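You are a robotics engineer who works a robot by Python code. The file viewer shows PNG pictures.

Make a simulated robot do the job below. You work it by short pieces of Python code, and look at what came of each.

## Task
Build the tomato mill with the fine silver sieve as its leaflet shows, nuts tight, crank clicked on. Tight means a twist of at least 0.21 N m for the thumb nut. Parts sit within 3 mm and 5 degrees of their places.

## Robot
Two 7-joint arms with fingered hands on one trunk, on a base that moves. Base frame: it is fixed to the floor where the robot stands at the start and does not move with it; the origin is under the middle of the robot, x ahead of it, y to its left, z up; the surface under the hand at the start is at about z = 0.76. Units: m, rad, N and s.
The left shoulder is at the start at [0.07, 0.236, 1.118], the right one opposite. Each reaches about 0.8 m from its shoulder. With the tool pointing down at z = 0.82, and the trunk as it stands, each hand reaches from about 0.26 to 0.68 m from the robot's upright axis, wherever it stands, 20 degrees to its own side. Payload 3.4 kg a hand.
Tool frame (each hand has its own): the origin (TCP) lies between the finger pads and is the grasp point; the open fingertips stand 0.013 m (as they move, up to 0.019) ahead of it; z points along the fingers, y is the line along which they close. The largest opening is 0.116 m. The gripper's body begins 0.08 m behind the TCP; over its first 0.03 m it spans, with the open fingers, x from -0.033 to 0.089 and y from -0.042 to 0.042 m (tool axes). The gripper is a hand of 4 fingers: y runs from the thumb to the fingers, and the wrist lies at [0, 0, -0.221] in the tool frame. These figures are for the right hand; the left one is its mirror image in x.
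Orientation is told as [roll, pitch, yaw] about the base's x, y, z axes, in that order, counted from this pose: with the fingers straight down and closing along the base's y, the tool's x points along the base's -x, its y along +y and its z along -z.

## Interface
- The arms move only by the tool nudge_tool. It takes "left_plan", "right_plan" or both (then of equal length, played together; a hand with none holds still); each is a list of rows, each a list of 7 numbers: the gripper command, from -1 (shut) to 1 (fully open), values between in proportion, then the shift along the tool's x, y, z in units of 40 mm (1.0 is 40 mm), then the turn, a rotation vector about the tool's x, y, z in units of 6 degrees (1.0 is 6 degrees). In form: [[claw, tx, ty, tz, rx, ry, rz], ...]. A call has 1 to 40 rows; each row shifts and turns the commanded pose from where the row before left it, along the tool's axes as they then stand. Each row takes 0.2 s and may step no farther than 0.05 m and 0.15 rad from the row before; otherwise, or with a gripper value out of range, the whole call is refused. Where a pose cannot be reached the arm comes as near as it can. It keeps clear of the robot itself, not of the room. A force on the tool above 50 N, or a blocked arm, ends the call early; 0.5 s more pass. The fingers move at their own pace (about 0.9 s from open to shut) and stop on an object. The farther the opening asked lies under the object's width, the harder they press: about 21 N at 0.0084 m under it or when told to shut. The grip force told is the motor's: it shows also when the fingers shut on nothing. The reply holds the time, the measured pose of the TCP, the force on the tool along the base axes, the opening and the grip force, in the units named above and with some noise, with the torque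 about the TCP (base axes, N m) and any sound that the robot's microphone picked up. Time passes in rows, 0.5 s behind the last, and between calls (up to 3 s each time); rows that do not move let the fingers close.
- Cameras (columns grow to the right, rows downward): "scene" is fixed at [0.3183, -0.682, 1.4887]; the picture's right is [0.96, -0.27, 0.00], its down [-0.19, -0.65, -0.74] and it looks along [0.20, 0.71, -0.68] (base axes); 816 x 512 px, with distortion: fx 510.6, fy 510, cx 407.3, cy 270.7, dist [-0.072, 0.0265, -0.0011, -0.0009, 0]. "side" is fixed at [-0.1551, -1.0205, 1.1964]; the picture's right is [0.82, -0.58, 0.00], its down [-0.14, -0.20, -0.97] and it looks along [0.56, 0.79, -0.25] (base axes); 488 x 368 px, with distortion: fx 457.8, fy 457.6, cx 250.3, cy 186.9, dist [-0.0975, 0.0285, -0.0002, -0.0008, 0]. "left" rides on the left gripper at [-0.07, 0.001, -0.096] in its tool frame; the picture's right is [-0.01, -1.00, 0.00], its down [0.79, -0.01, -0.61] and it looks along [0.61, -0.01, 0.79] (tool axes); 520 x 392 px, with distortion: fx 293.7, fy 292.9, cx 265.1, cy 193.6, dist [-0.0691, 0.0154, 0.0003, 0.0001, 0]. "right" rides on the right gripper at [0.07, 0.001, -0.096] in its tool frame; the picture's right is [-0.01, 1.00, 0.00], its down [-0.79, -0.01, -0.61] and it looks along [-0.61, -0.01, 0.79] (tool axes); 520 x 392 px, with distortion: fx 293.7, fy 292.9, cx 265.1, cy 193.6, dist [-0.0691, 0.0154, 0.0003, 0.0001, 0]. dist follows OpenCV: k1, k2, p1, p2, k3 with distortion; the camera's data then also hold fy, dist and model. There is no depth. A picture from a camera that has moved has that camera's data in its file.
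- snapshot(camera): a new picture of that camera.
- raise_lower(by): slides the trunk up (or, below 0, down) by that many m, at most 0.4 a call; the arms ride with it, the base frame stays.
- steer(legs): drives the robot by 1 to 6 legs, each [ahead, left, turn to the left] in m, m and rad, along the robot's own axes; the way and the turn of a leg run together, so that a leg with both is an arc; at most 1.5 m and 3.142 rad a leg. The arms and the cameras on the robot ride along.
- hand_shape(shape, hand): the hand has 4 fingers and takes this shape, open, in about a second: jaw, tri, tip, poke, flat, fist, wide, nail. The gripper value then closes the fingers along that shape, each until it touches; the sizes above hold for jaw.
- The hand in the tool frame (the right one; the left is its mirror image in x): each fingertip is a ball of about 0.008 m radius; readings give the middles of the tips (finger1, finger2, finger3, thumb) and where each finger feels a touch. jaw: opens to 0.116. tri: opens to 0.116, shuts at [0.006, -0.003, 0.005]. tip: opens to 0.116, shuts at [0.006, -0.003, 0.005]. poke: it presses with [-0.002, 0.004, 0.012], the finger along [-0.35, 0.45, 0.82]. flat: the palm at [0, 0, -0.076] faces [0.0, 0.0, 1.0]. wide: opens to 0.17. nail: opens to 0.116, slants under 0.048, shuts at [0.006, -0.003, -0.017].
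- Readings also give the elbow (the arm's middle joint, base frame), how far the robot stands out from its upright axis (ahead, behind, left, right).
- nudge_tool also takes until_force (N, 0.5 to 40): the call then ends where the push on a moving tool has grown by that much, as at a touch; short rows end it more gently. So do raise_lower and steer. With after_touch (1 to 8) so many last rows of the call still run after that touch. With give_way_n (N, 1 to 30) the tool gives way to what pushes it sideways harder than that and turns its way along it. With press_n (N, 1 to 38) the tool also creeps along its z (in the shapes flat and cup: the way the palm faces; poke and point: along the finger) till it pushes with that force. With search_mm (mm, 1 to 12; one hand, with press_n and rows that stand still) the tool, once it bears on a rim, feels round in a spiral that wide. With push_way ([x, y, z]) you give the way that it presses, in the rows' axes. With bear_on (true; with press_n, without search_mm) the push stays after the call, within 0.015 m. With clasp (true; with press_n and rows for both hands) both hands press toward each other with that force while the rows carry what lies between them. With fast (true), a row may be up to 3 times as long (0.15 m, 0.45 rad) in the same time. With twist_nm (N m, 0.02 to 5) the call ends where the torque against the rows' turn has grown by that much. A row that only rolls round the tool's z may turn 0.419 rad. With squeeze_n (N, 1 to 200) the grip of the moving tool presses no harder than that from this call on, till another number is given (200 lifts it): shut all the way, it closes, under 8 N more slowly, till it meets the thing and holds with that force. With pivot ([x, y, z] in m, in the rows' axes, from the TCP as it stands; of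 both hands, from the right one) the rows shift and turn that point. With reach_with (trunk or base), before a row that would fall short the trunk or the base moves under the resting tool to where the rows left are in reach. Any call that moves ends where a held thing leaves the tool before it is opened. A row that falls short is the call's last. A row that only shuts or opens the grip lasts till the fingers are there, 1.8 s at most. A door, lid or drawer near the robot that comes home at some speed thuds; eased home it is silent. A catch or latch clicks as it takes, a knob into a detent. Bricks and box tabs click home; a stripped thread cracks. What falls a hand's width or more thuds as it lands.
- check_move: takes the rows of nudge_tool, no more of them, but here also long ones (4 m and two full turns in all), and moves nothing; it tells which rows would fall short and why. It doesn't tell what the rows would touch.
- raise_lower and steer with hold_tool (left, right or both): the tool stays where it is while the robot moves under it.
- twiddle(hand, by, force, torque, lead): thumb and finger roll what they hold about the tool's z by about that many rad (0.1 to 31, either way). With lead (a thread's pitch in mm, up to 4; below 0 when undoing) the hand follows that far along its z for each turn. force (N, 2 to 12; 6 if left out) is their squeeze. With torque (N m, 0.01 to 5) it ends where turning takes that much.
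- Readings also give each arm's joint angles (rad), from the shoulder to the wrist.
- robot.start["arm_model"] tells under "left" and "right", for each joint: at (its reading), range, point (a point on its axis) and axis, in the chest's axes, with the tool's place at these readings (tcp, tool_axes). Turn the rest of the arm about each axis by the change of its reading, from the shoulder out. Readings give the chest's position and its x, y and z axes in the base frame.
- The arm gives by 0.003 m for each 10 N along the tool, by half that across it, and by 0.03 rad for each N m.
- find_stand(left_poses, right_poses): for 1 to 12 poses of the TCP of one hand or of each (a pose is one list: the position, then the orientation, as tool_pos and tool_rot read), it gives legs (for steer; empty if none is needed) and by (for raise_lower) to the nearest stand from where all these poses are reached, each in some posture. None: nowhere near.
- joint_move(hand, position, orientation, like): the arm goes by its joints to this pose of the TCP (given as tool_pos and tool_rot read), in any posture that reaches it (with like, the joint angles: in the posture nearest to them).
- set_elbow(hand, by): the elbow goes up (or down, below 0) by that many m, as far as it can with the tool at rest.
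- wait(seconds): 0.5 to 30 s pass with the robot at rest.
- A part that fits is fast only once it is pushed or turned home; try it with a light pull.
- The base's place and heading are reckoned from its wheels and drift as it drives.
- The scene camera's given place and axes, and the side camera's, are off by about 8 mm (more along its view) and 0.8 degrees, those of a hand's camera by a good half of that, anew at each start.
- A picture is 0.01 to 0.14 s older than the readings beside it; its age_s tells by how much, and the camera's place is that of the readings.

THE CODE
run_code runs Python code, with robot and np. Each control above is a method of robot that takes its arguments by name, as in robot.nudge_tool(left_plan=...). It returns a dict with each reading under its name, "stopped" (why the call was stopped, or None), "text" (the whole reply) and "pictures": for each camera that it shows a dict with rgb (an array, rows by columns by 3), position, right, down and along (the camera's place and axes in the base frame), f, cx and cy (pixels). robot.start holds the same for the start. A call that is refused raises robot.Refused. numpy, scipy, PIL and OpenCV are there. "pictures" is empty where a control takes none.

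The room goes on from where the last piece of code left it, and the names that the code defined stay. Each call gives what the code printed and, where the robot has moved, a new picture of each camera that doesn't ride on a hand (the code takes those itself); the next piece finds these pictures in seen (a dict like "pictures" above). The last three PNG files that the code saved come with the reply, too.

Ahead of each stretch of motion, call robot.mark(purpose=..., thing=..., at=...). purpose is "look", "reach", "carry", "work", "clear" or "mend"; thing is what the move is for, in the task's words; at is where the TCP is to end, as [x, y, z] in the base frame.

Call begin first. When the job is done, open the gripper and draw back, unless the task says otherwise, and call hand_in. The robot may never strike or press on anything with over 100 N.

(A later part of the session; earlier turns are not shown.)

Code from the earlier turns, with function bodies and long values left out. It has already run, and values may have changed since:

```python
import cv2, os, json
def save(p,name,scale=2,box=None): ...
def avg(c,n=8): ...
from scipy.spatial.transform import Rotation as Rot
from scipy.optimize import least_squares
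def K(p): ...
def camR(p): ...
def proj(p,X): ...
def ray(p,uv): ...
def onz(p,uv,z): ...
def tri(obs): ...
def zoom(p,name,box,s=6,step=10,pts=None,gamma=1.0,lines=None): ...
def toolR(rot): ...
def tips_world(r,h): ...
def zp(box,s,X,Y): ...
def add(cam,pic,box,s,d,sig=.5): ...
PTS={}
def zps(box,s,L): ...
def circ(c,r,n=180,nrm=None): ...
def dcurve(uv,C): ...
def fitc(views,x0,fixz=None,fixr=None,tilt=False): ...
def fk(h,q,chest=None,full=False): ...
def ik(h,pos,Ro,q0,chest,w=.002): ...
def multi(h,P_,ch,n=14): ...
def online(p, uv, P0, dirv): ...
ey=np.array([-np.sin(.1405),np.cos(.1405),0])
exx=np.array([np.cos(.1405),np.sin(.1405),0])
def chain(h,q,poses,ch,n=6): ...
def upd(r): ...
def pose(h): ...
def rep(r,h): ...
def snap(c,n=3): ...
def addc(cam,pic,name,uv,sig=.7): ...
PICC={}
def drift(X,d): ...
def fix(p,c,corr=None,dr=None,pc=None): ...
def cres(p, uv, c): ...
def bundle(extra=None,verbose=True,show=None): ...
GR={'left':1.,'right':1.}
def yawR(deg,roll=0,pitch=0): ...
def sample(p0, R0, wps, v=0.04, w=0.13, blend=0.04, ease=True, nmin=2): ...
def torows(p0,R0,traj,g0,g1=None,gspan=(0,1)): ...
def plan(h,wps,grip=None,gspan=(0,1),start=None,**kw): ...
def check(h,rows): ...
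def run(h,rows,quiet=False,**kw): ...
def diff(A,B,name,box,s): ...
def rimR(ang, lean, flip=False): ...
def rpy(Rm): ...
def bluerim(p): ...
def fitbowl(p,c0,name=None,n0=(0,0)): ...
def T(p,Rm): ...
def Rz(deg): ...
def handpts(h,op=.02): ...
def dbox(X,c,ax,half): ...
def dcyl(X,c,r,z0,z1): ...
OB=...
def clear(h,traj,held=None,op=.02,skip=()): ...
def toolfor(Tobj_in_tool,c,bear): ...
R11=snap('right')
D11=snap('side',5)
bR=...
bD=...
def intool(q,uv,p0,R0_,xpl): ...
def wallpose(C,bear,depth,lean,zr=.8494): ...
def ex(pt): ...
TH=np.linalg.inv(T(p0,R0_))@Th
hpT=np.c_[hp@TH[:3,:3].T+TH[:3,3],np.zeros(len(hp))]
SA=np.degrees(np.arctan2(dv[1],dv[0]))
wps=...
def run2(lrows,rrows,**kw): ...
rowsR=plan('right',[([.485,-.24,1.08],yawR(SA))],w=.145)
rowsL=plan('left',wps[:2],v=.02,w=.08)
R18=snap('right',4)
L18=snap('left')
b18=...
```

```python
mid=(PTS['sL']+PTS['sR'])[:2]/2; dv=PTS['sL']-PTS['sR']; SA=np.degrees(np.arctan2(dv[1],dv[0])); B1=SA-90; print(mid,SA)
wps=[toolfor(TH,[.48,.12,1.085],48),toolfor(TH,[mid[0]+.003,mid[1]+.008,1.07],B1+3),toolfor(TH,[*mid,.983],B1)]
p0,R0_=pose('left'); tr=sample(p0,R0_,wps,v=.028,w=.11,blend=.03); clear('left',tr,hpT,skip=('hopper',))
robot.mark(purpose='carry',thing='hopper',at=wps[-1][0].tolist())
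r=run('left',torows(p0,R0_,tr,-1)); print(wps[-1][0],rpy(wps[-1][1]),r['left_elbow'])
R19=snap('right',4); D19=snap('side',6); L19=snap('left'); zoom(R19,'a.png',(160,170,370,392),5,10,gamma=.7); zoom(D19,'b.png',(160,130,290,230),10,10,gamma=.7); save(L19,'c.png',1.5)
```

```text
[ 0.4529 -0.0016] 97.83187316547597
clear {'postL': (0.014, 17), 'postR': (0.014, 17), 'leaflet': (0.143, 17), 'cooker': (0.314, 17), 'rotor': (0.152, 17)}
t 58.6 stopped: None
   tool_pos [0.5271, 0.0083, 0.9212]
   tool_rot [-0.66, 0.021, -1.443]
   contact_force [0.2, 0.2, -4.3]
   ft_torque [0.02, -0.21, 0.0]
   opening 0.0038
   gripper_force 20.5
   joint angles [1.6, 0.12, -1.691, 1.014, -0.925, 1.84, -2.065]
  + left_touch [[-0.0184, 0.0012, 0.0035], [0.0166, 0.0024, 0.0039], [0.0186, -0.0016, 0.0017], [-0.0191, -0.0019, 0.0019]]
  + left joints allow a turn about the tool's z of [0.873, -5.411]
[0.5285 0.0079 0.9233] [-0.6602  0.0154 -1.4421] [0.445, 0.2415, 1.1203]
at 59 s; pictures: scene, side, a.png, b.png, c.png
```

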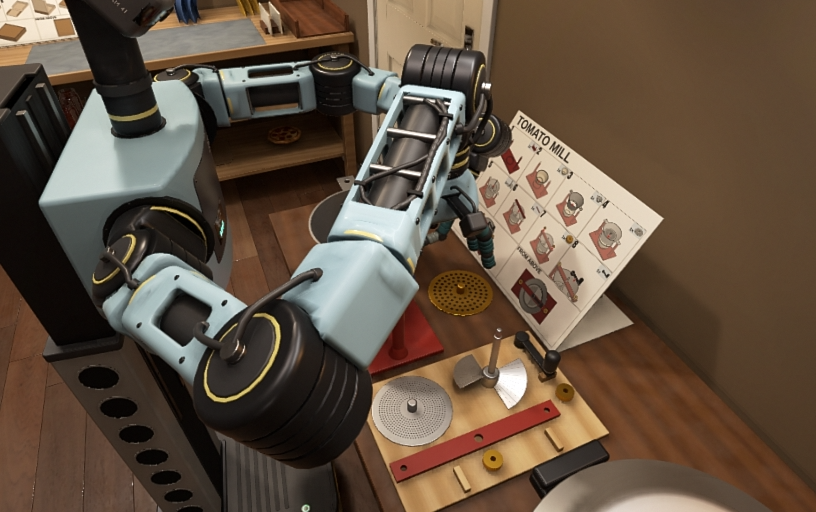

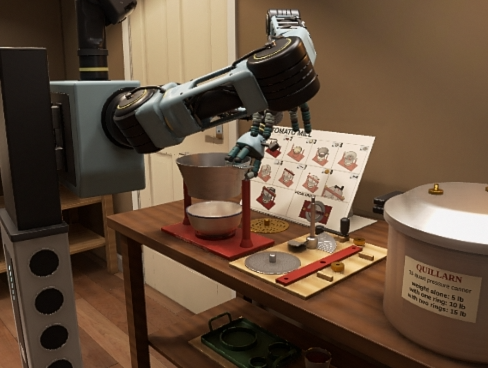

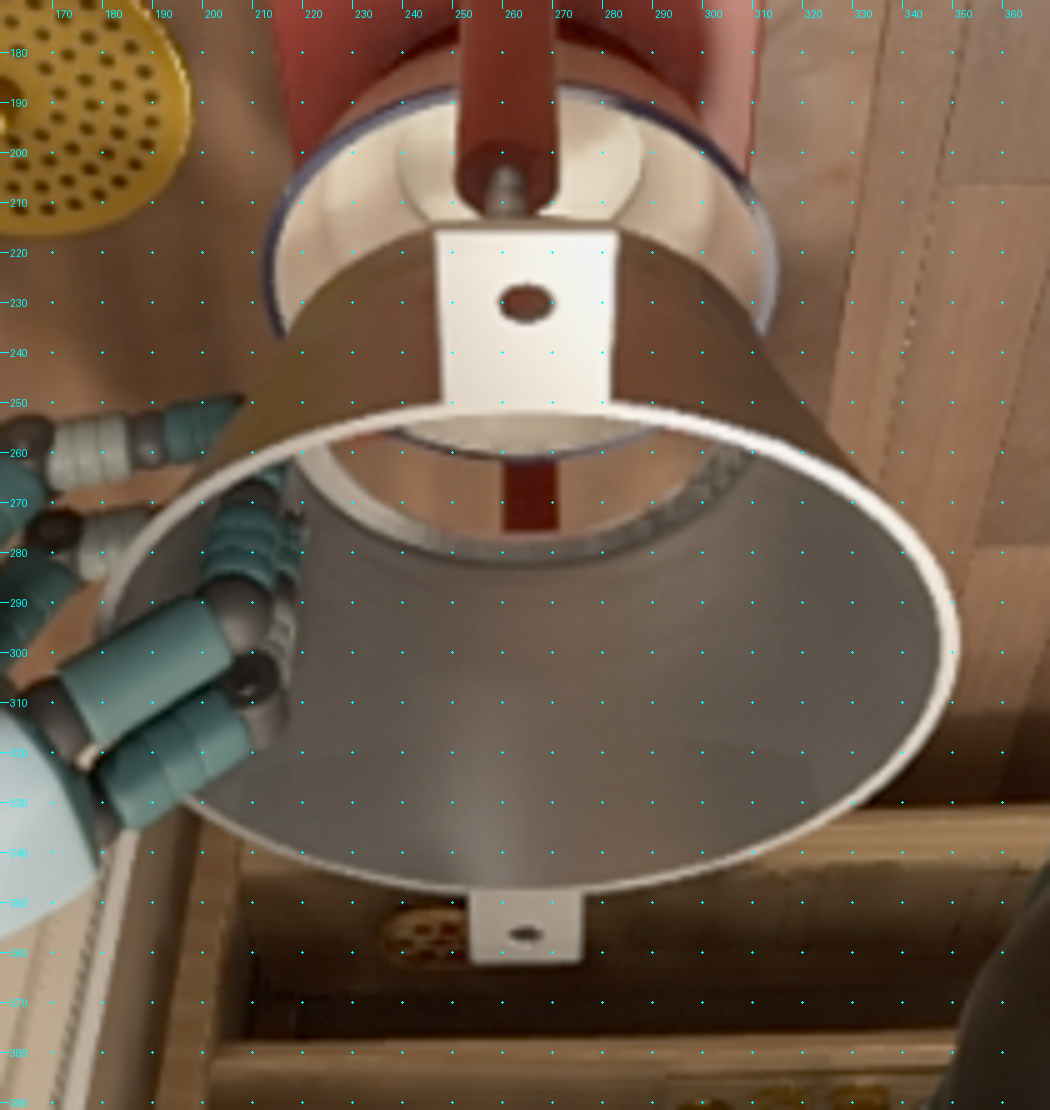

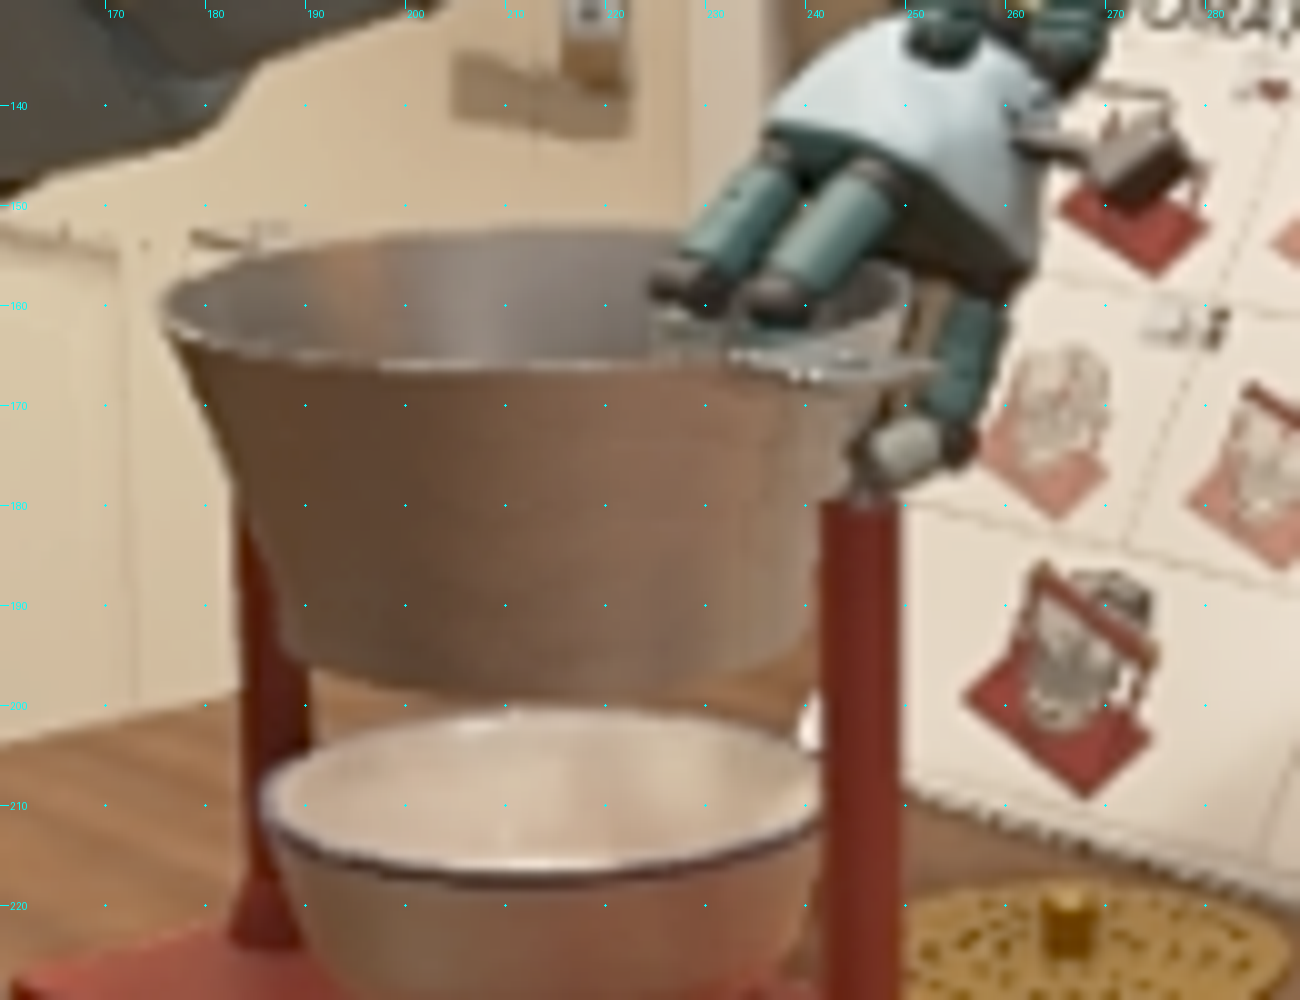

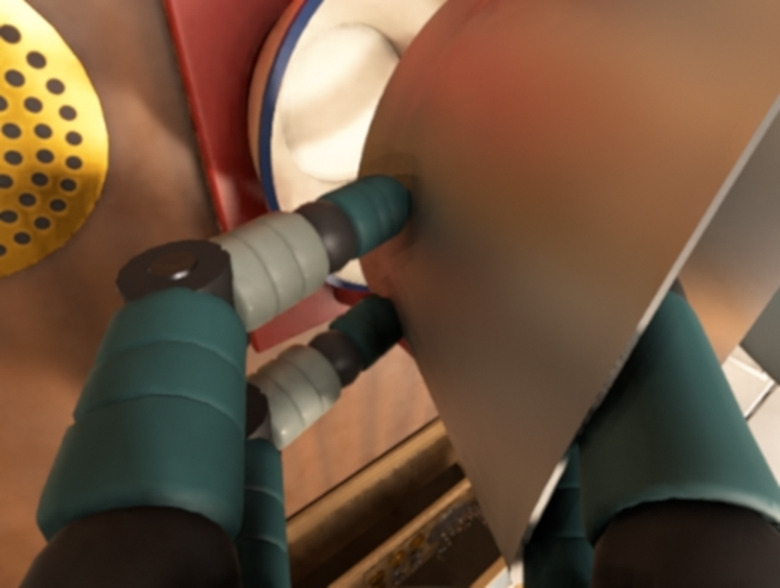

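```python
R19=snap('right',4); S19=snap('scene',5)
def blobc(p,uv,rad,dark=True,ch=None):
    a=p['rgb'].astype(float); g=a.mean(2) if ch is None else a[...,ch]
    u0,v0=uv; ru,rv=rad if np.ndim(rad) else (rad,rad)
    vv,uu=np.mgrid[0:g.shape[0],0:g.shape[1]]
    for it in range(3):
        d=np.hypot((uu-u0)/ru,(vv-v0)/rv); bg=np.median(g[(d>1)&(d<1.3)]); m=d<1
        w=(bg-g) if dark else (g-bg); w=np.clip(w/np.percentile(w[m],75),0,1)*m
        u0,v0=(w*uu).sum()/w.sum(),(w*vv).sum()/w.sum()
    return np.array([u0,v0])
hR=blobc(R19,zp((160,170),5,526,303),(7.5,6)); hLf=blobc(R19,zp((160,170),5,525,934),(5,3)); print(hR,hLf)
rimR_=zps((160,170),5,[(526,406),(400,413),(300,440),(200,490),(135,550),(105,615),(210,808),(300,853),(400,880),(526,891),(650,883),(750,858),(850,805),(920,735),(951,645),(925,560),(860,490),(760,443),(650,414)])
rimD=zps((160,130),10,[(165,303),(200,335),(300,357),(420,367),(540,368),(640,363),(215,270),(320,245),(450,232),(580,229),(670,233),(908,290)])
qR=fix(R19,'right'); qD=fix(D19,'side')
print('post ref',proj(qR,PTS['tR']),zp((160,170),5,508,180),proj(qR,[PTS['sR'],PTS['sL']]))
def fithop(qR,hR,hLf,rims,x0):
    def f(x):
        Rm=Rot.from_rotvec([x[3],x[4],0]).as_matrix()@Rz(x[5]); c=x[:3]
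        H=np.array([c+Rm@[-.1251,0,x[6]],c+Rm@[.1251,0,x[6]]])
        r=[(proj(qR,H)-[hR,hLf]).ravel()*3,[x[6]/.001]]
        for q,uv in rims: r.append(dcurve(uv,proj(q,circ(c,x[7],nrm=x[3:5]))))
        r.append([(x[7]-.0979)/.0005])
        return np.concatenate(r)
    s=least_squares(f,x0,x_scale=[.001]*3+[.01,.01,.5,.001,.001],loss='soft_l1'); x=s.x
    Rm=Rot.from_rotvec([x[3],x[4],0]).as_matrix()@Rz(x[5]); H=np.array([x[:3]+Rm@[-.1251,0,x[6]],x[:3]+Rm@[.1251,0,x[6]]])
    print(x,np.sqrt(np.mean(s.fun**2)),'\n holes-studs',H-[PTS['sR'],PTS['sL']]); return x,Rm
x,Rm=fithop(qR,hR,hLf,[(qR,rimR_),(qD,rimD)],[.452,0,.982,0,0,SA,0,.0979])
Hh=np.array([x[:3]+Rm@[-.1251,0,x[6]],x[:3]+Rm@[.1251,0,x[6]]])
zoom(S19,'a.png',(295,165,375,245),12,10,gamma=.7,pts=np.r_[proj(fix(S19,'scene'),Hh),proj(fix(S19,'scene'),circ(x[:3],x[7],60,x[3:5]))])
print('hole dia',np.linalg.norm(np.diff(onz(qR,zps((160,170),5,[(499,303),(553,303)]),x[2]),axis=0)),'stud',np.linalg.norm(np.diff(onz(fix(R18,'right'),zps((200,180),6.5,[(378,230),(429,230)]),.961),axis=0)))
```

```text
[264.7198 230.2562] [264.8097 356.4753]
post ref [[259.8392 204.7428]] (261.1, 205.5) [[259.7584 221.0987]
 [265.7092 346.7683]]
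[ 0.4513 -0.0021  0.9808  0.0061  0.0069 96.4645  0.0003  0.0982] 0.34290012965121713 
 holes-studs [[-0.0045 -0.0009  0.0126]
 [ 0.0014 -0.0001  0.0143]]
hole dia 0.009702310184586537 stud 0.007437803739694028
at 59 s; pictures: a.png
```

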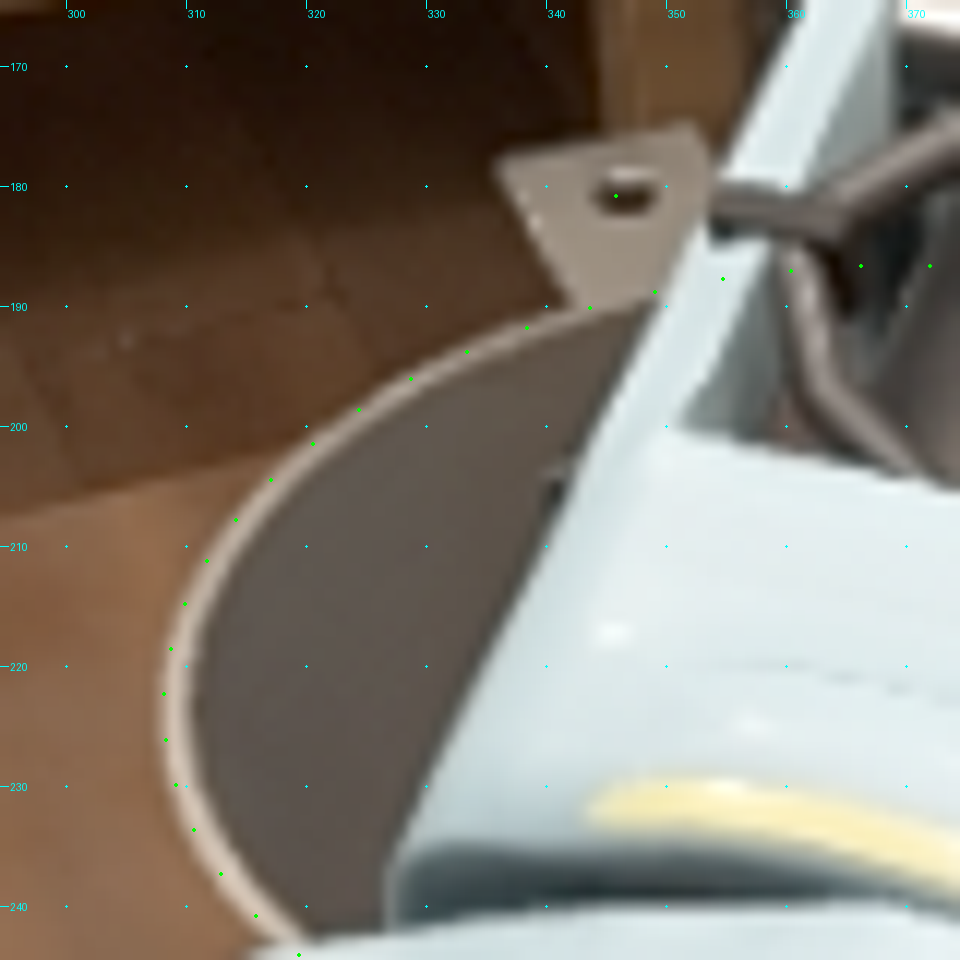

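```python
def gray(p): return cv2.GaussianBlur(p['rgb'].astype(np.float32).mean(2),(0,0),.7)
def track(A,B,uv,guess=(0,0),hw=9):
    ga,gb=gray(A),gray(B); t=cv2.getRectSubPix(ga,(2*hw+1,2*hw+1),(float(uv[0]),float(uv[1])))
    s=cv2.getRectSubPix(gb,(2*hw+11,2*hw+11),(float(uv[0]+guess[0]),float(uv[1]+guess[1])))
    up=lambda a:cv2.resize(a,None,fx=8,fy=8,interpolation=cv2.INTER_CUBIC)
    m=cv2.matchTemplate(up(s),up(t),cv2.TM_CCOEFF_NORMED); _,sc,_,loc=cv2.minMaxLoc(m)
    return np.array(uv)+guess+np.array(loc)/8-5,sc
def regpic(B,cam,A,names,verbose=True):
    qa=fix(A,cam); PICC.pop(id(B),None); qb=fix(B,cam); X=np.array([PTS[n] if isinstance(n,str) else n for n in names]); ua=proj(qa,X); ub=proj(qb,X); U=[];k=[]
    for i in range(len(X)):
        u,sc=track(A,B,ua[i],ub[i]-ua[i])
        if sc>.85: U.append(u);k.append(i)
    U=np.array(U)
    f=lambda pc:np.r_[(proj(fix(B,cam,pc=pc),X[k])-U).ravel()/.2,pc/([.003]*3+[.0006]*3)]
    s=least_squares(f,np.zeros(6),x_scale=.001,loss='soft_l1'); PICC[id(B)]=s.x
    if verbose: print('reg',len(k),s.x,np.abs(s.fun[:-6]*.2).max().round(2))
    return fix(B,cam)
REF=['pFR','pNR','sp','rt','ch','bNL','bFL','gp',np.r_[PTS['tR'][:2],.775]+[0,-.015,0]]
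qR=regpic(R19,'right',R18,REF); print(proj(qR,PTS['tR']))
x,Rm=fithop(qR,hR,hLf,[(qR,rimR_),(qD,rimD)],[.452,0,.982,0,0,SA,0,.0979])
print('R18 residual',proj(fix(R18,'right'),[PTS['sR'],PTS['sL'],PTS['tR'],PTS['tL']])-zps((200,180),6.5,[(403,269),(436,1089),(403,160),(436,985)]))
```

```text
reg 9 [-0.0009  0.0021  0.0017 -0.0005 -0.0002  0.    ] 1.29
[[260.9322 205.2238]]
[ 0.4524 -0.0024  0.9805  0.0053  0.0047 96.4733  0.0002  0.0982] 0.30578633845355774 
 holes-studs [[-0.0035 -0.0012  0.0123]
 [ 0.0024 -0.0004  0.0138]]
R18 residual [[-0.0329 -0.2148]
 [ 0.0613 -0.0364]
 [-0.0063  0.2058]
 [-0.1222  0.138 ]]
at 59 s; pictures: none, as the robot has not moved
```

```python
def objmove(h,Tnow,Tgoal):
    p0,R0_=pose(h); M=Tgoal@np.linalg.inv(Tnow)@T(p0,R0_); return M[:3,3],M[:3,:3]
w=objmove('left',T(x[:3],Rm),T([*mid,.9745],Rz(SA)))
robot.mark(purpose='carry',thing='hopper',at=w[0].tolist())
r=run('left',plan('left',[w],v=.003,ease=False,nmin=3)+[[-1,0,0,0,0,0,0]]); print(w[0],rpy(w[1]))
R20=snap('right',4); D20=snap('side',6)
qR=regpic(R20,'right',R18,REF)
def hopmeas(Rp,Dp,Tpred,name=None):
    qR=fix(Rp,'right'); qD=fix(Dp,'side'); c=Tpred[:3,3]; Rm=Tpred[:3,:3]
    pr=proj(qR,[c+Rm@[-.1251,0,0],c+Rm@[.1251,0,0]]); hR=blobc(Rp,pr[0],(8,6.5)); hLf=blobc(Rp,pr[1],(5.5,3.2))
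    rims=[]
    for P_,q,P19,q19,uv in ((Rp,qR,R19,fix(R19,'right'),rimR_),(Dp,qD,D19,qD,rimD)):
        X=onz(q19,uv,.9805); X2=(X-x19[:3])@Rm19@Rm.T+c; g=proj(q,X2)-uv; C=proj(q,circ(c,.098,360)); out=[]
        for u_,g_ in zip(uv,g):
            i=np.linalg.norm(C[:-1]-(u_+g_),axis=1).argmin(); t=C[i+1]-C[i]; n=np.array([-t[1],t[0]])/np.linalg.norm(t)
            s=np.arange(-4,4.01,.1); prof=lambda G,o:np.array([cv2.getRectSubPix(G,(1,1),(float(a),float(b)))[0,0] for a,b in o+s[:,None]*n])
            Ga,Gb=gray(P19),gray(P_); a=prof(Ga,u_); ds=np.arange(-2,2.01,.1); sc=[np.corrcoef(a,prof(Gb,u_+g_+d*n))[0,1] for d in ds]
            if max(sc)>.9: out.append(u_+g_+ds[int(np.argmax(sc))]*n)
        rims.append((q,np.array(out)))
    print(hR,hLf,[len(b) for a,b in rims])
    return fithop(qR,hR,hLf,rims,[*c,0,0,SA,0,.0982])
x19,Rm19=x.copy(),Rm.copy()
x,Rm=hopmeas(R20,D20,T([*mid,.9745],Rz(SA)))
zoom(R20,'a.png',(160,170,370,392),5,10,gamma=.7,pts=proj(qR,[np.r_[PTS['sR'][:2],x[2]],np.r_[PTS['sL'][:2],x[2]]]))
```

```text
t 59.9 stopped: None
   tool_pos [0.5261, 0.0102, 0.9161]
   tool_rot [-0.661, 0.019, -1.428]
   contact_force [0.2, -0.8, -3.0]
   ft_torque [0.03, -0.22, 0.03]
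   opening 0.0038
   gripper_force 20.8
   joint angles [1.59, 0.133, -1.693, 1.026, -0.927, 1.826, -2.054]
  + left_touch [[-0.0179, 0.0021, 0.0042], [0.0178, 0.0024, 0.0038], [0.0185, -0.0018, 0.0024], [-0.019, -0.002, 0.0016]]
  + left joints allow a turn about the tool's z of [1.047, -5.411]
[0.5276 0.0106 0.9155] [-0.656   0.0151 -1.4192]
reg 9 [-0.0008  0.0019  0.0017 -0.0006 -0.0003  0.0001] 1.55
[262.4244 226.9795] [265.5355 353.3295] [17, 11]
[ 0.4528 -0.0022  0.9757  0.0052  0.0069 97.1844  0.0004  0.0981] 0.3016377543296786 
 holes-studs [[-0.0014 -0.0008  0.0077]
 [ 0.0014 -0.0003  0.0092]]
at 60 s; pictures: scene, side, a.png
```

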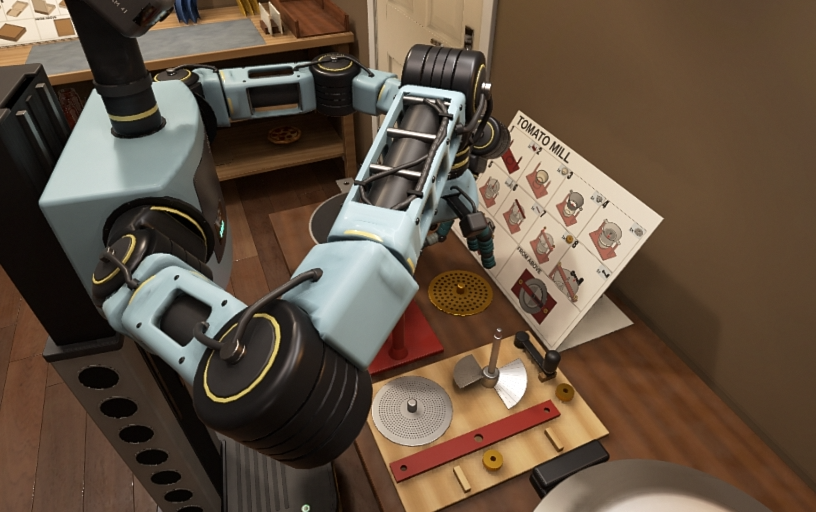

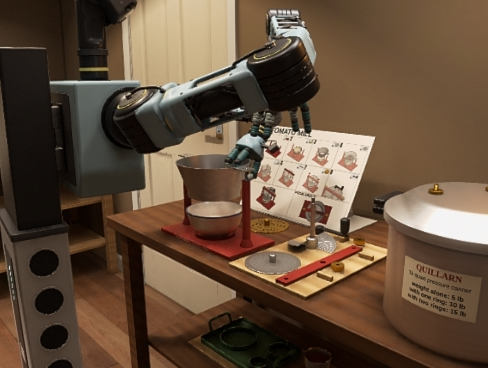

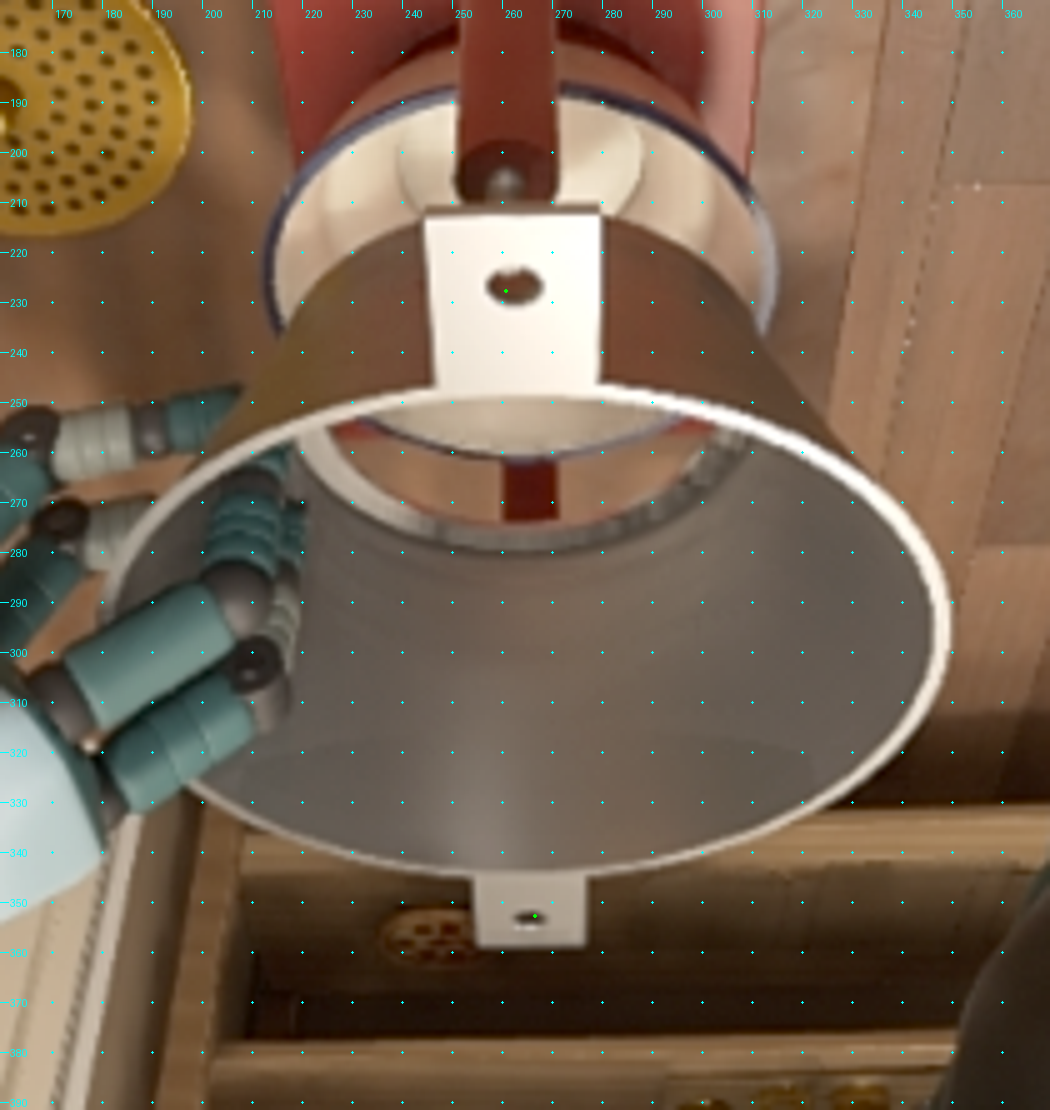

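```python
Tn=T(x[:3],Rm); Rg=Rot.from_rotvec([.003,.004,0]).as_matrix()@Rz(SA+.05)
w1=objmove('left',Tn,T([*mid,.9735],Rg)); w2=objmove('left',Tn,T([*mid,.9445],Rg))
robot.mark(purpose='carry',thing='hopper',at=w2[0].tolist())
rows=plan('left',[w1],v=.003,ease=False,nmin=2)+plan('left',[w2],start=w1,v=.003,ease=False)
r=run('left',rows,until_force=5); print(w2[0],rpy(w2[1]))
R21=snap('right',4); D21=snap('side',6); zoom(R21,'a.png',(160,170,370,392),5,10,gamma=.7); zoom(D21,'b.png',(160,130,290,230),10,10,gamma=.7)
```

```text
t 63.1 stopped: stopped in row 12 (left hand): the force on the tool changed by as much as was asked; the commanded pose now lies on the row's line, as far along as the tool got
   tool_pos [0.5263, 0.0107, 0.8866]
   tool_rot [-0.659, 0.013, -1.411]
   contact_force [0.7, -1.0, -1.0]
   ft_torque [-0.05, -0.09, 0.07]
   opening 0.0038
   gripper_force 21.0
   joint angles [1.541, 0.143, -1.709, 1.028, -0.96, 1.775, -2.072]
  + left_touch [[-0.0185, 0.0013, 0.0039], [0.0181, 0.0023, 0.0042], [0.0194, -0.0022, 0.002], [-0.0191, -0.0023, 0.002]]
  + left joints allow a turn about the tool's z of [0.873, -5.411]
  + stopped in row 12 (left hand) the force on the tool changed by as much as was asked; the commanded pose now lies on the row's line, as far along as the tool got
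[0.5262 0.0115 0.8851] [-0.6584  0.0165 -1.4158]
at 63 s; pictures: scene, side, a.png, b.png
```

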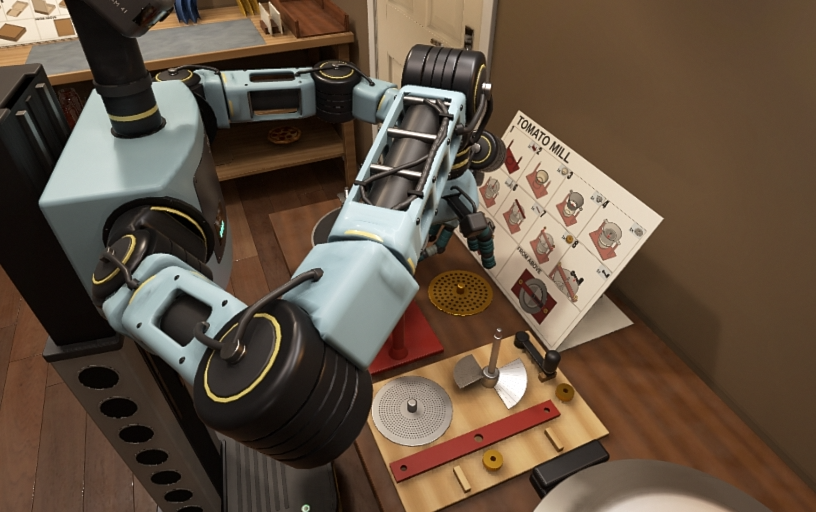

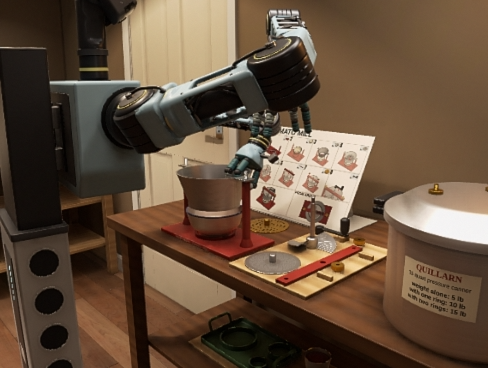

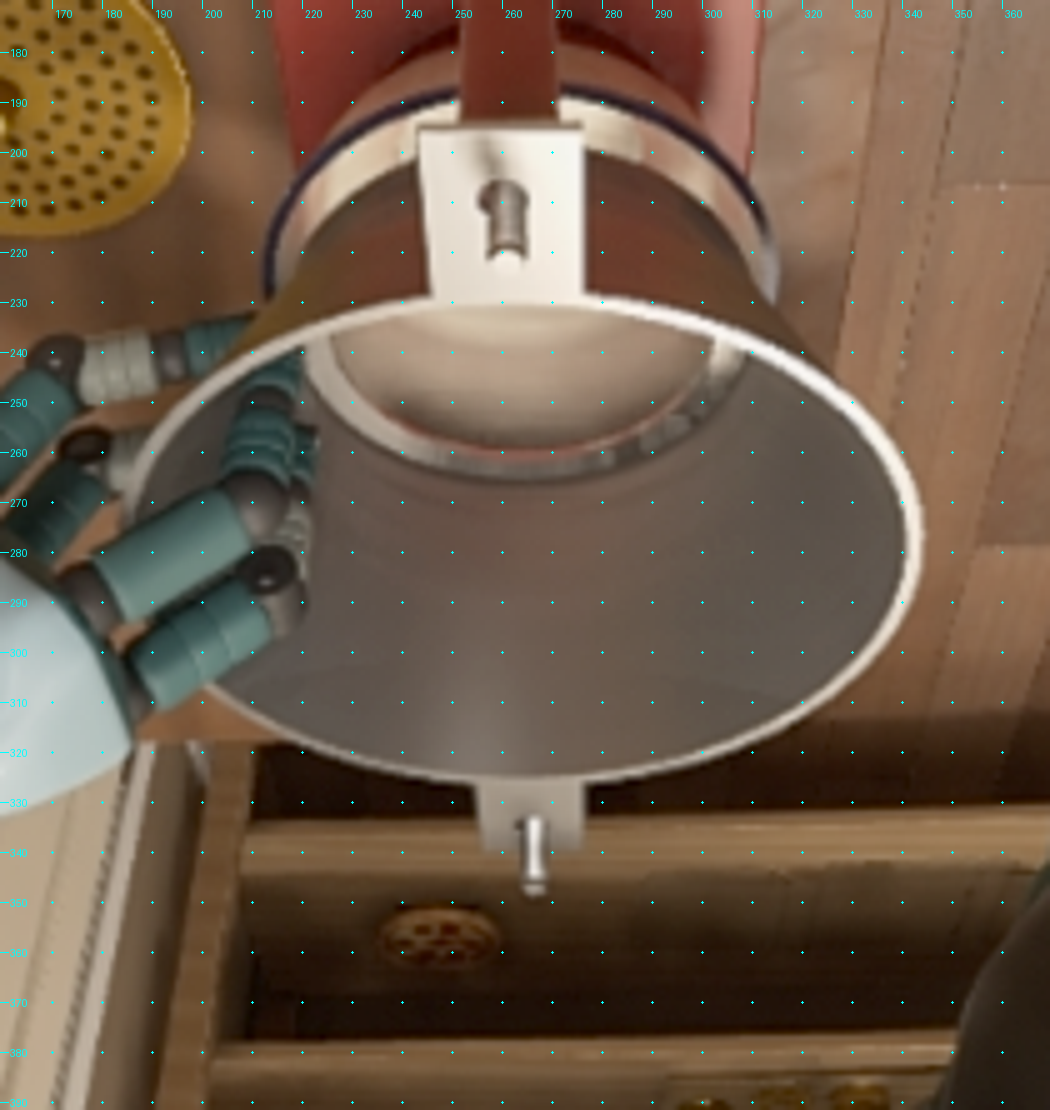

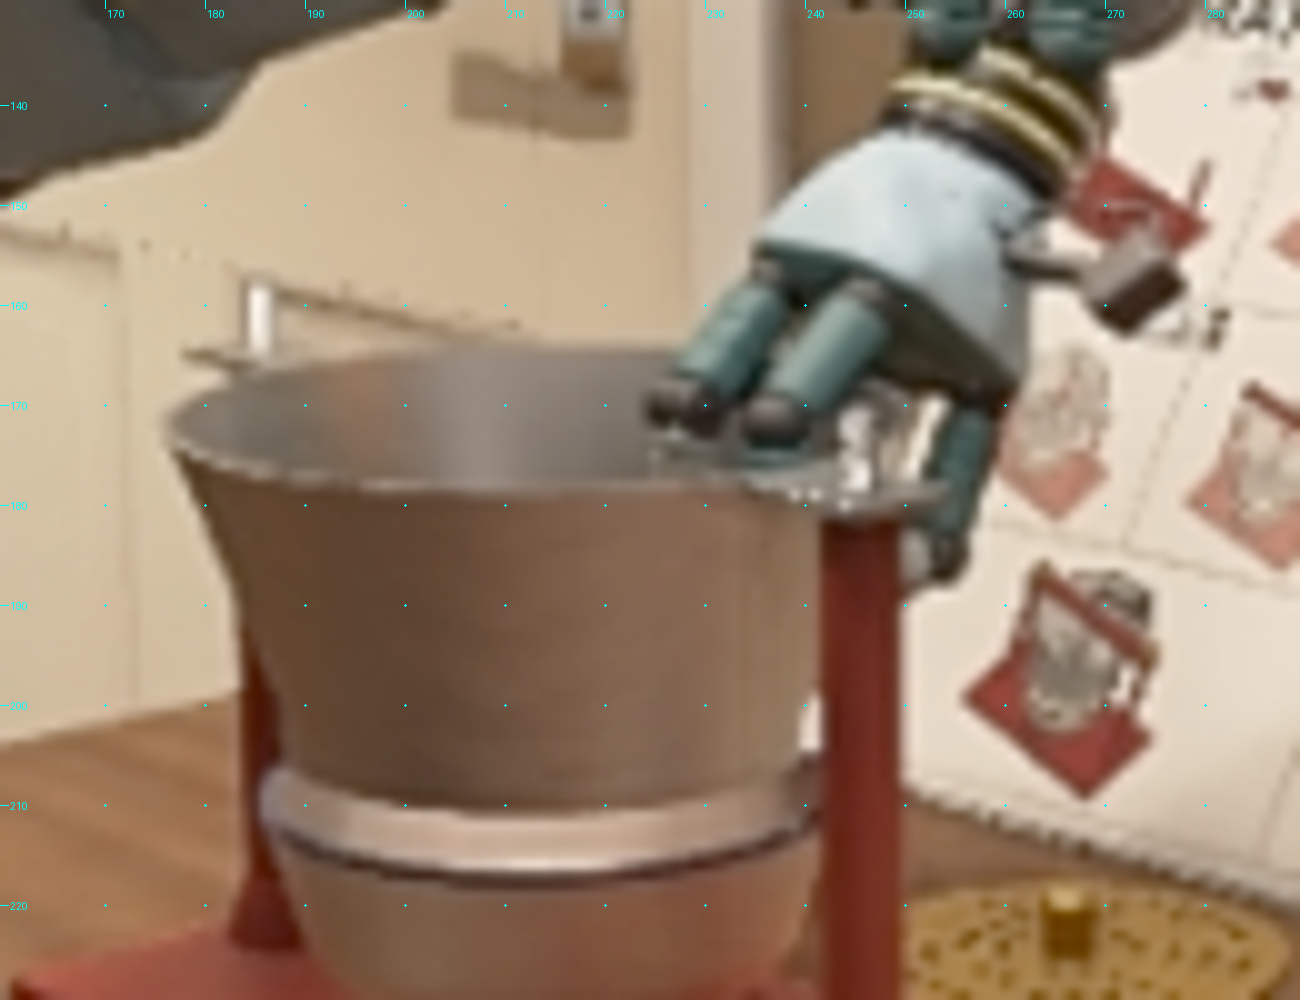

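```python
Cm=np.r_[mid,0]; ZR=.9473
robot.mark(purpose='clear',thing='hopper',at=[.42,.25,1.07])
r=run('left',[[-.66,0,0,0,0,0,0]],quiet=True); print(r['left_contact_force'],r['left_opening'],r.get('left_touch'))
p0,R0_=pose('left')
o1=wallpose(Cm,B1,.03,26,ZR); o2=wallpose(Cm,B1,-.04,18,ZR)
wps=[o1,o2,(np.array([.55,.10,1.04]),rimR(60,8)),(np.array([.47,.22,1.07]),rimR(135,0)),(np.array([.42,.25,1.07]),yawR(SA))]
tr=sample(p0,R0_,wps[:2],v=.02,blend=.01,ease=False)+sample(*o2,wps[2:],v=.04,w=.14,ease=False)
clear('left',tr,op=.03,skip=('hopper',)); rows=torows(p0,R0_,tr,-.66,.4,(.35,.8)); print(len(rows),p0,o1[0],o2[0]); check('left',rows)
```

```text
[0.4, 0.0, 0.7] 0.0289 None
clear {'postL': (0.088, 16), 'postR': (0.103, 0), 'leaflet': (0.151, 0), 'cooker': (0.369, 1), 'rotor': (0.162, 0)}
29 [0.526  0.0121 0.8875] [0.54   0.0104 0.9224] [0.5613 0.0133 0.9891]
check: every row is in reach
left fingertips at the last pose, as now bent (base frame): [[0.395, 0.265, 1.064], [0.401, 0.228, 1.063], [0.444, 0.234, 1.064], [0.439, 0.27, 1.063]]
at 64 s; pictures: scene, side
```

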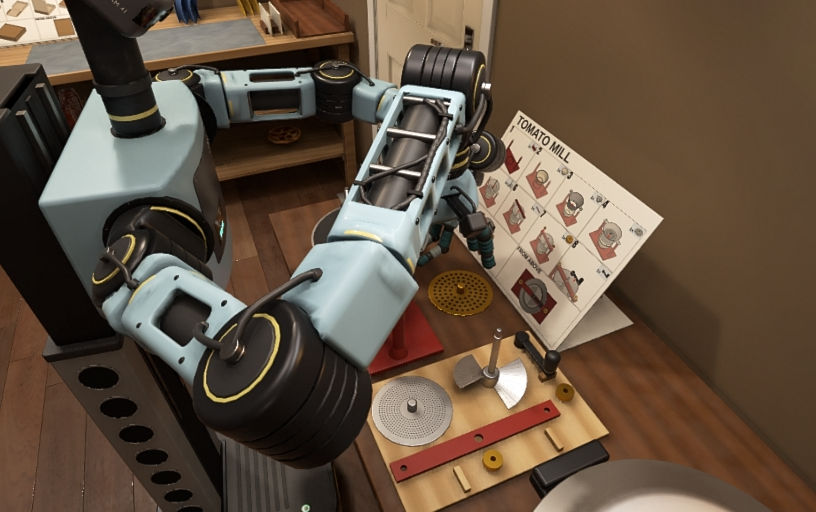

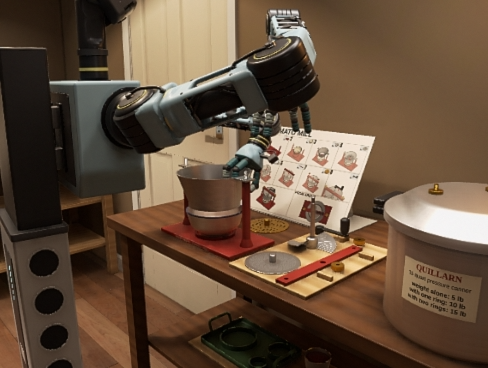

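```python
r=run('left',rows); print(r['left_elbow'])
L22=snap('left',4); R22=snap('right',4)
robot.mark(purpose='reach',thing='fine silver sieve',at=[.4627,-.2426,.84])
r=upd(robot.hand_shape(shape='tri',hand='right')); print(r['right_fingertips'],r['right_opening']); GR['right']=1.
R23=snap('right',2); save(L22,'a.png',2.5); save(R22,'b.png',2); save(R23,'c.png',1.5)
```

```text
t 71.5 stopped: None
   tool_pos [0.4199, 0.2498, 1.0668]
   tool_rot [-0.006, 0.001, 1.709]
   contact_force [-0.4, 1.3, 0.6]
   ft_torque [0.0, 0.03, -0.01]
   opening 0.1198
   gripper_force 0.1
   joint angles [2.492, 1.246, -1.897, 2.253, -1.004, 1.812, 1.171]
  + left joints allow a turn about the tool's z of [4.189, -1.92]
[0.2481, 0.4872, 1.2026]
[[0.0198, 0.066, 0.0051], [-0.0187, 0.066, 0.0053], [-0.019, -0.0659, 0.005], [0.0193, -0.0657, 0.0052]] 0.1157
at 72 s; pictures: scene, side, a.png, b.png, c.png
```

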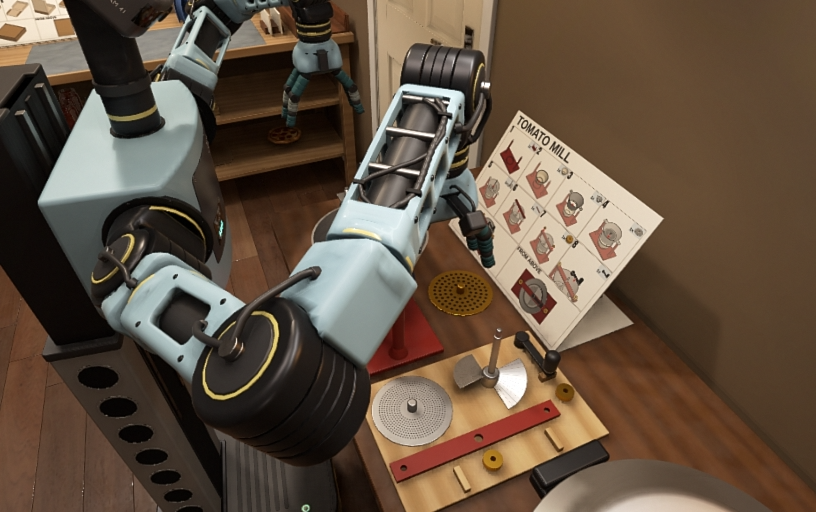

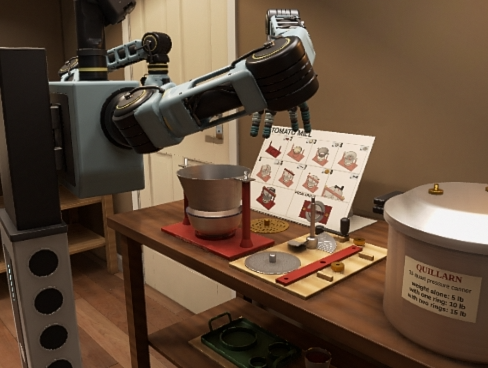

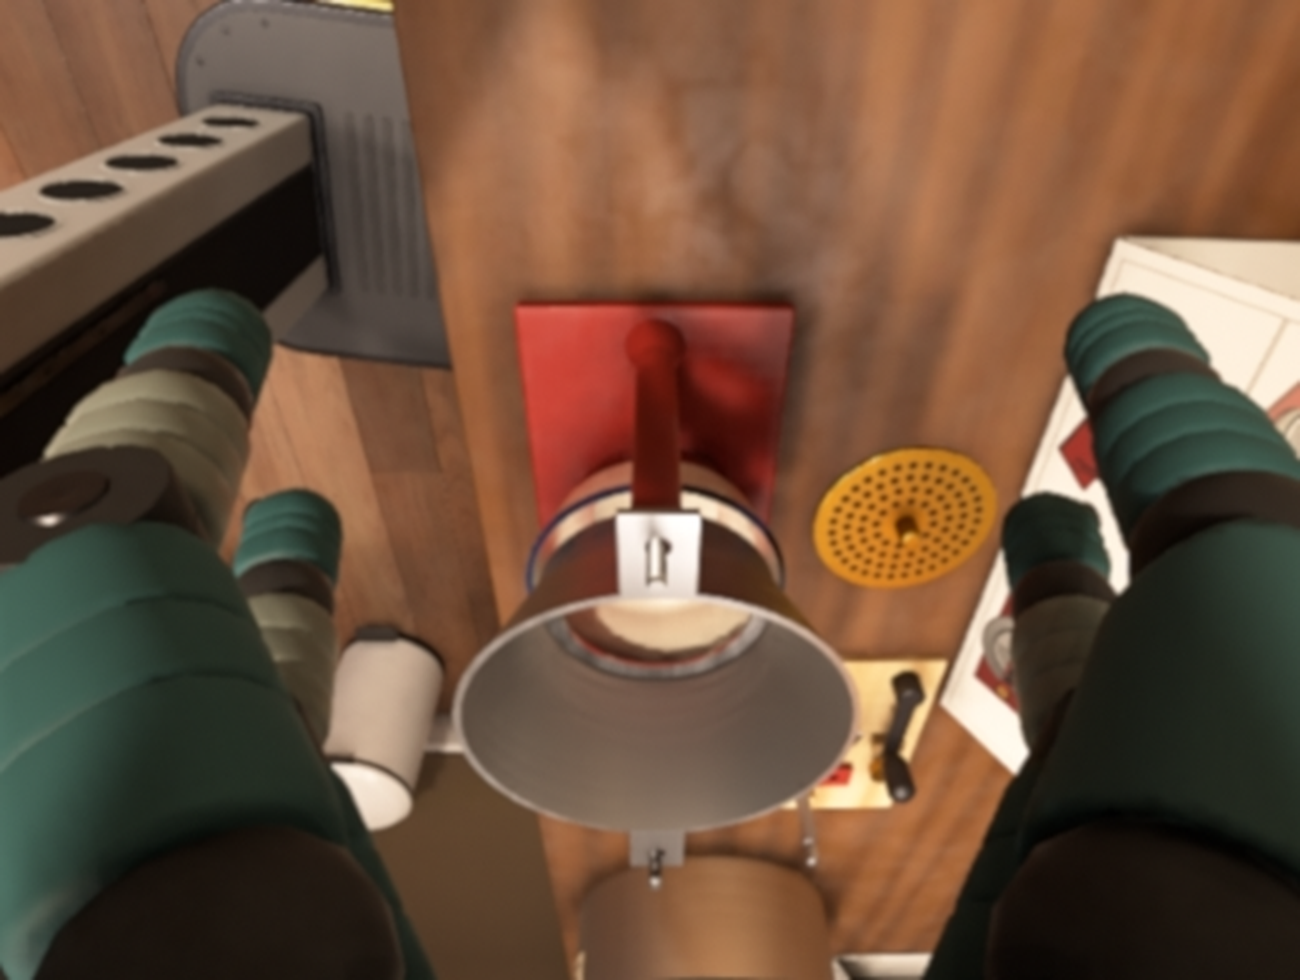

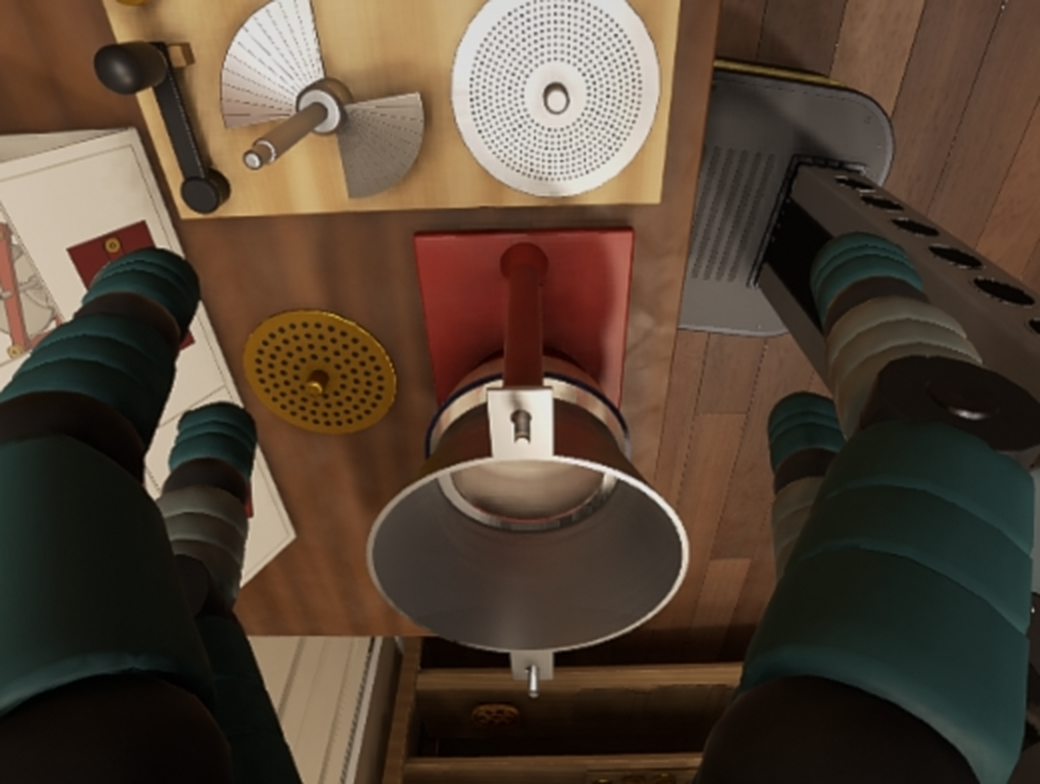

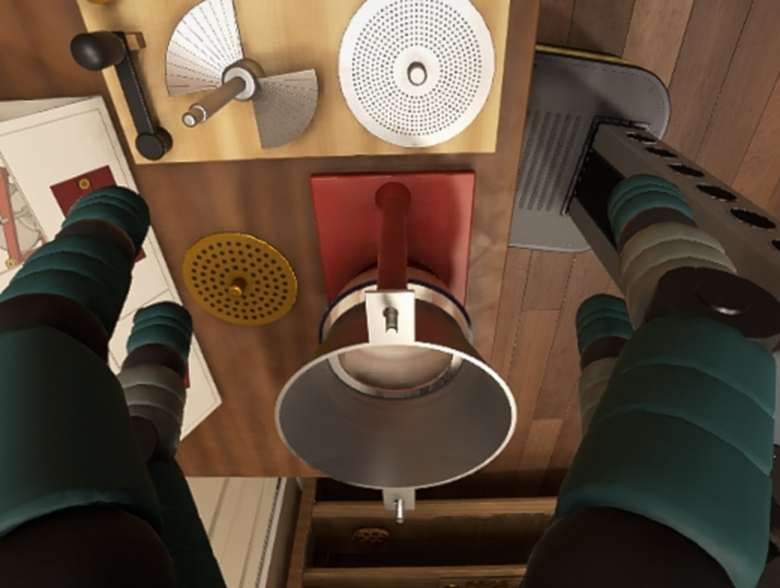

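```python
qR=regpic(R22,'right',R18,REF)
r22=zps((0,0),2,[(520,457),(450,469),(400,497),(371,548),(392,597),(450,634),(530,650),(610,633),(665,595),(686,550),(660,503),(600,470)])
l22=zps((0,0),2.5,[(658,594),(570,606),(495,647),(458,712),(485,773),(560,814),(655,830),(750,815),(825,775),(857,712),(820,648),(745,606)])
print(fitc([(qR,r22)],[*mid,.947,.0981],fixr=.0981,tilt=True),fitc([(fix(L22,'left'),l22)],[*mid,.947,.0981],fixr=.0981,tilt=True),mid)
OB['hopper']=lambda X:np.minimum(dcyl(X,mid,.1,.856,.948),dbox(X,np.r_[mid,.9455],[exx,ey,[0,0,1]],[.016,.146,.003]))
p0,R0_=pose('right'); wps=[([.464,-.245,.97],yawR(30)),([.4627,-.2426,.835],yawR(7.8))]
tr=sample(p0,R0_,wps,v=.035,w=.14); clear('right',tr,op=.116); rows=torows(p0,R0_,tr,1,-.3,(0,.7)); check('right',rows)
robot.mark(purpose='reach',thing='fine silver sieve',at=wps[-1][0])
r=run('right',rows); print(r['right_fingertips'],r['right_elbow'])
R24=snap('right',3); save(R24,'a.png',2.5); zoom(snap('side',4),'b.png',(200,140,340,290),7,0)
```

```text
reg 8 [ 0.0002  0.0017 -0.0009  0.0001 -0.0002 -0.0002] 0.16
(array([ 0.4536,  0.0022,  0.9442,  0.0981, -0.0128,  0.0093]), np.float64(0.62)) (array([ 0.4541, -0.0015,  0.9449,  0.0981,  0.0003, -0.0052]), np.float64(0.49)) [ 0.4529 -0.0016]
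clear {'postL': (0.278, 11), 'postR': (0.029, 12), 'leaflet': (0.258, 14), 'hopper': (0.019, 10), 'cooker': (0.139, 8), 'rotor': (0.09, 14)}
check: every row is in reach
right fingertips at the last pose, as now bent (base frame): [[0.435, -0.179, 0.83], [0.473, -0.174, 0.831], [0.491, -0.305, 0.83], [0.453, -0.31, 0.83]]
t 76.7 stopped: None
   tool_pos [0.4633, -0.2431, 0.8366]
   tool_rot [0.0, 0.004, 0.139]
   contact_force [-0.5, 0.5, 0.8]
   ft_torque [0.01, -0.01, 0.01]
   opening 0.0399
   gripper_force 0.1
   joint angles [1.754, 1.216, -1.979, 2.26, 1.47, -1.349, -0.67]
  + right joints allow a turn about the tool's z of [3.665, -2.269]
[[0.0188, 0.0266, 0.0052], [-0.0189, 0.0282, 0.0051], [-0.0196, -0.0271, 0.0047], [0.019, -0.0282, 0.0049]] [0.2897, -0.4844, 1.128]
at 77 s; pictures: scene, side, a.png, b.png
```

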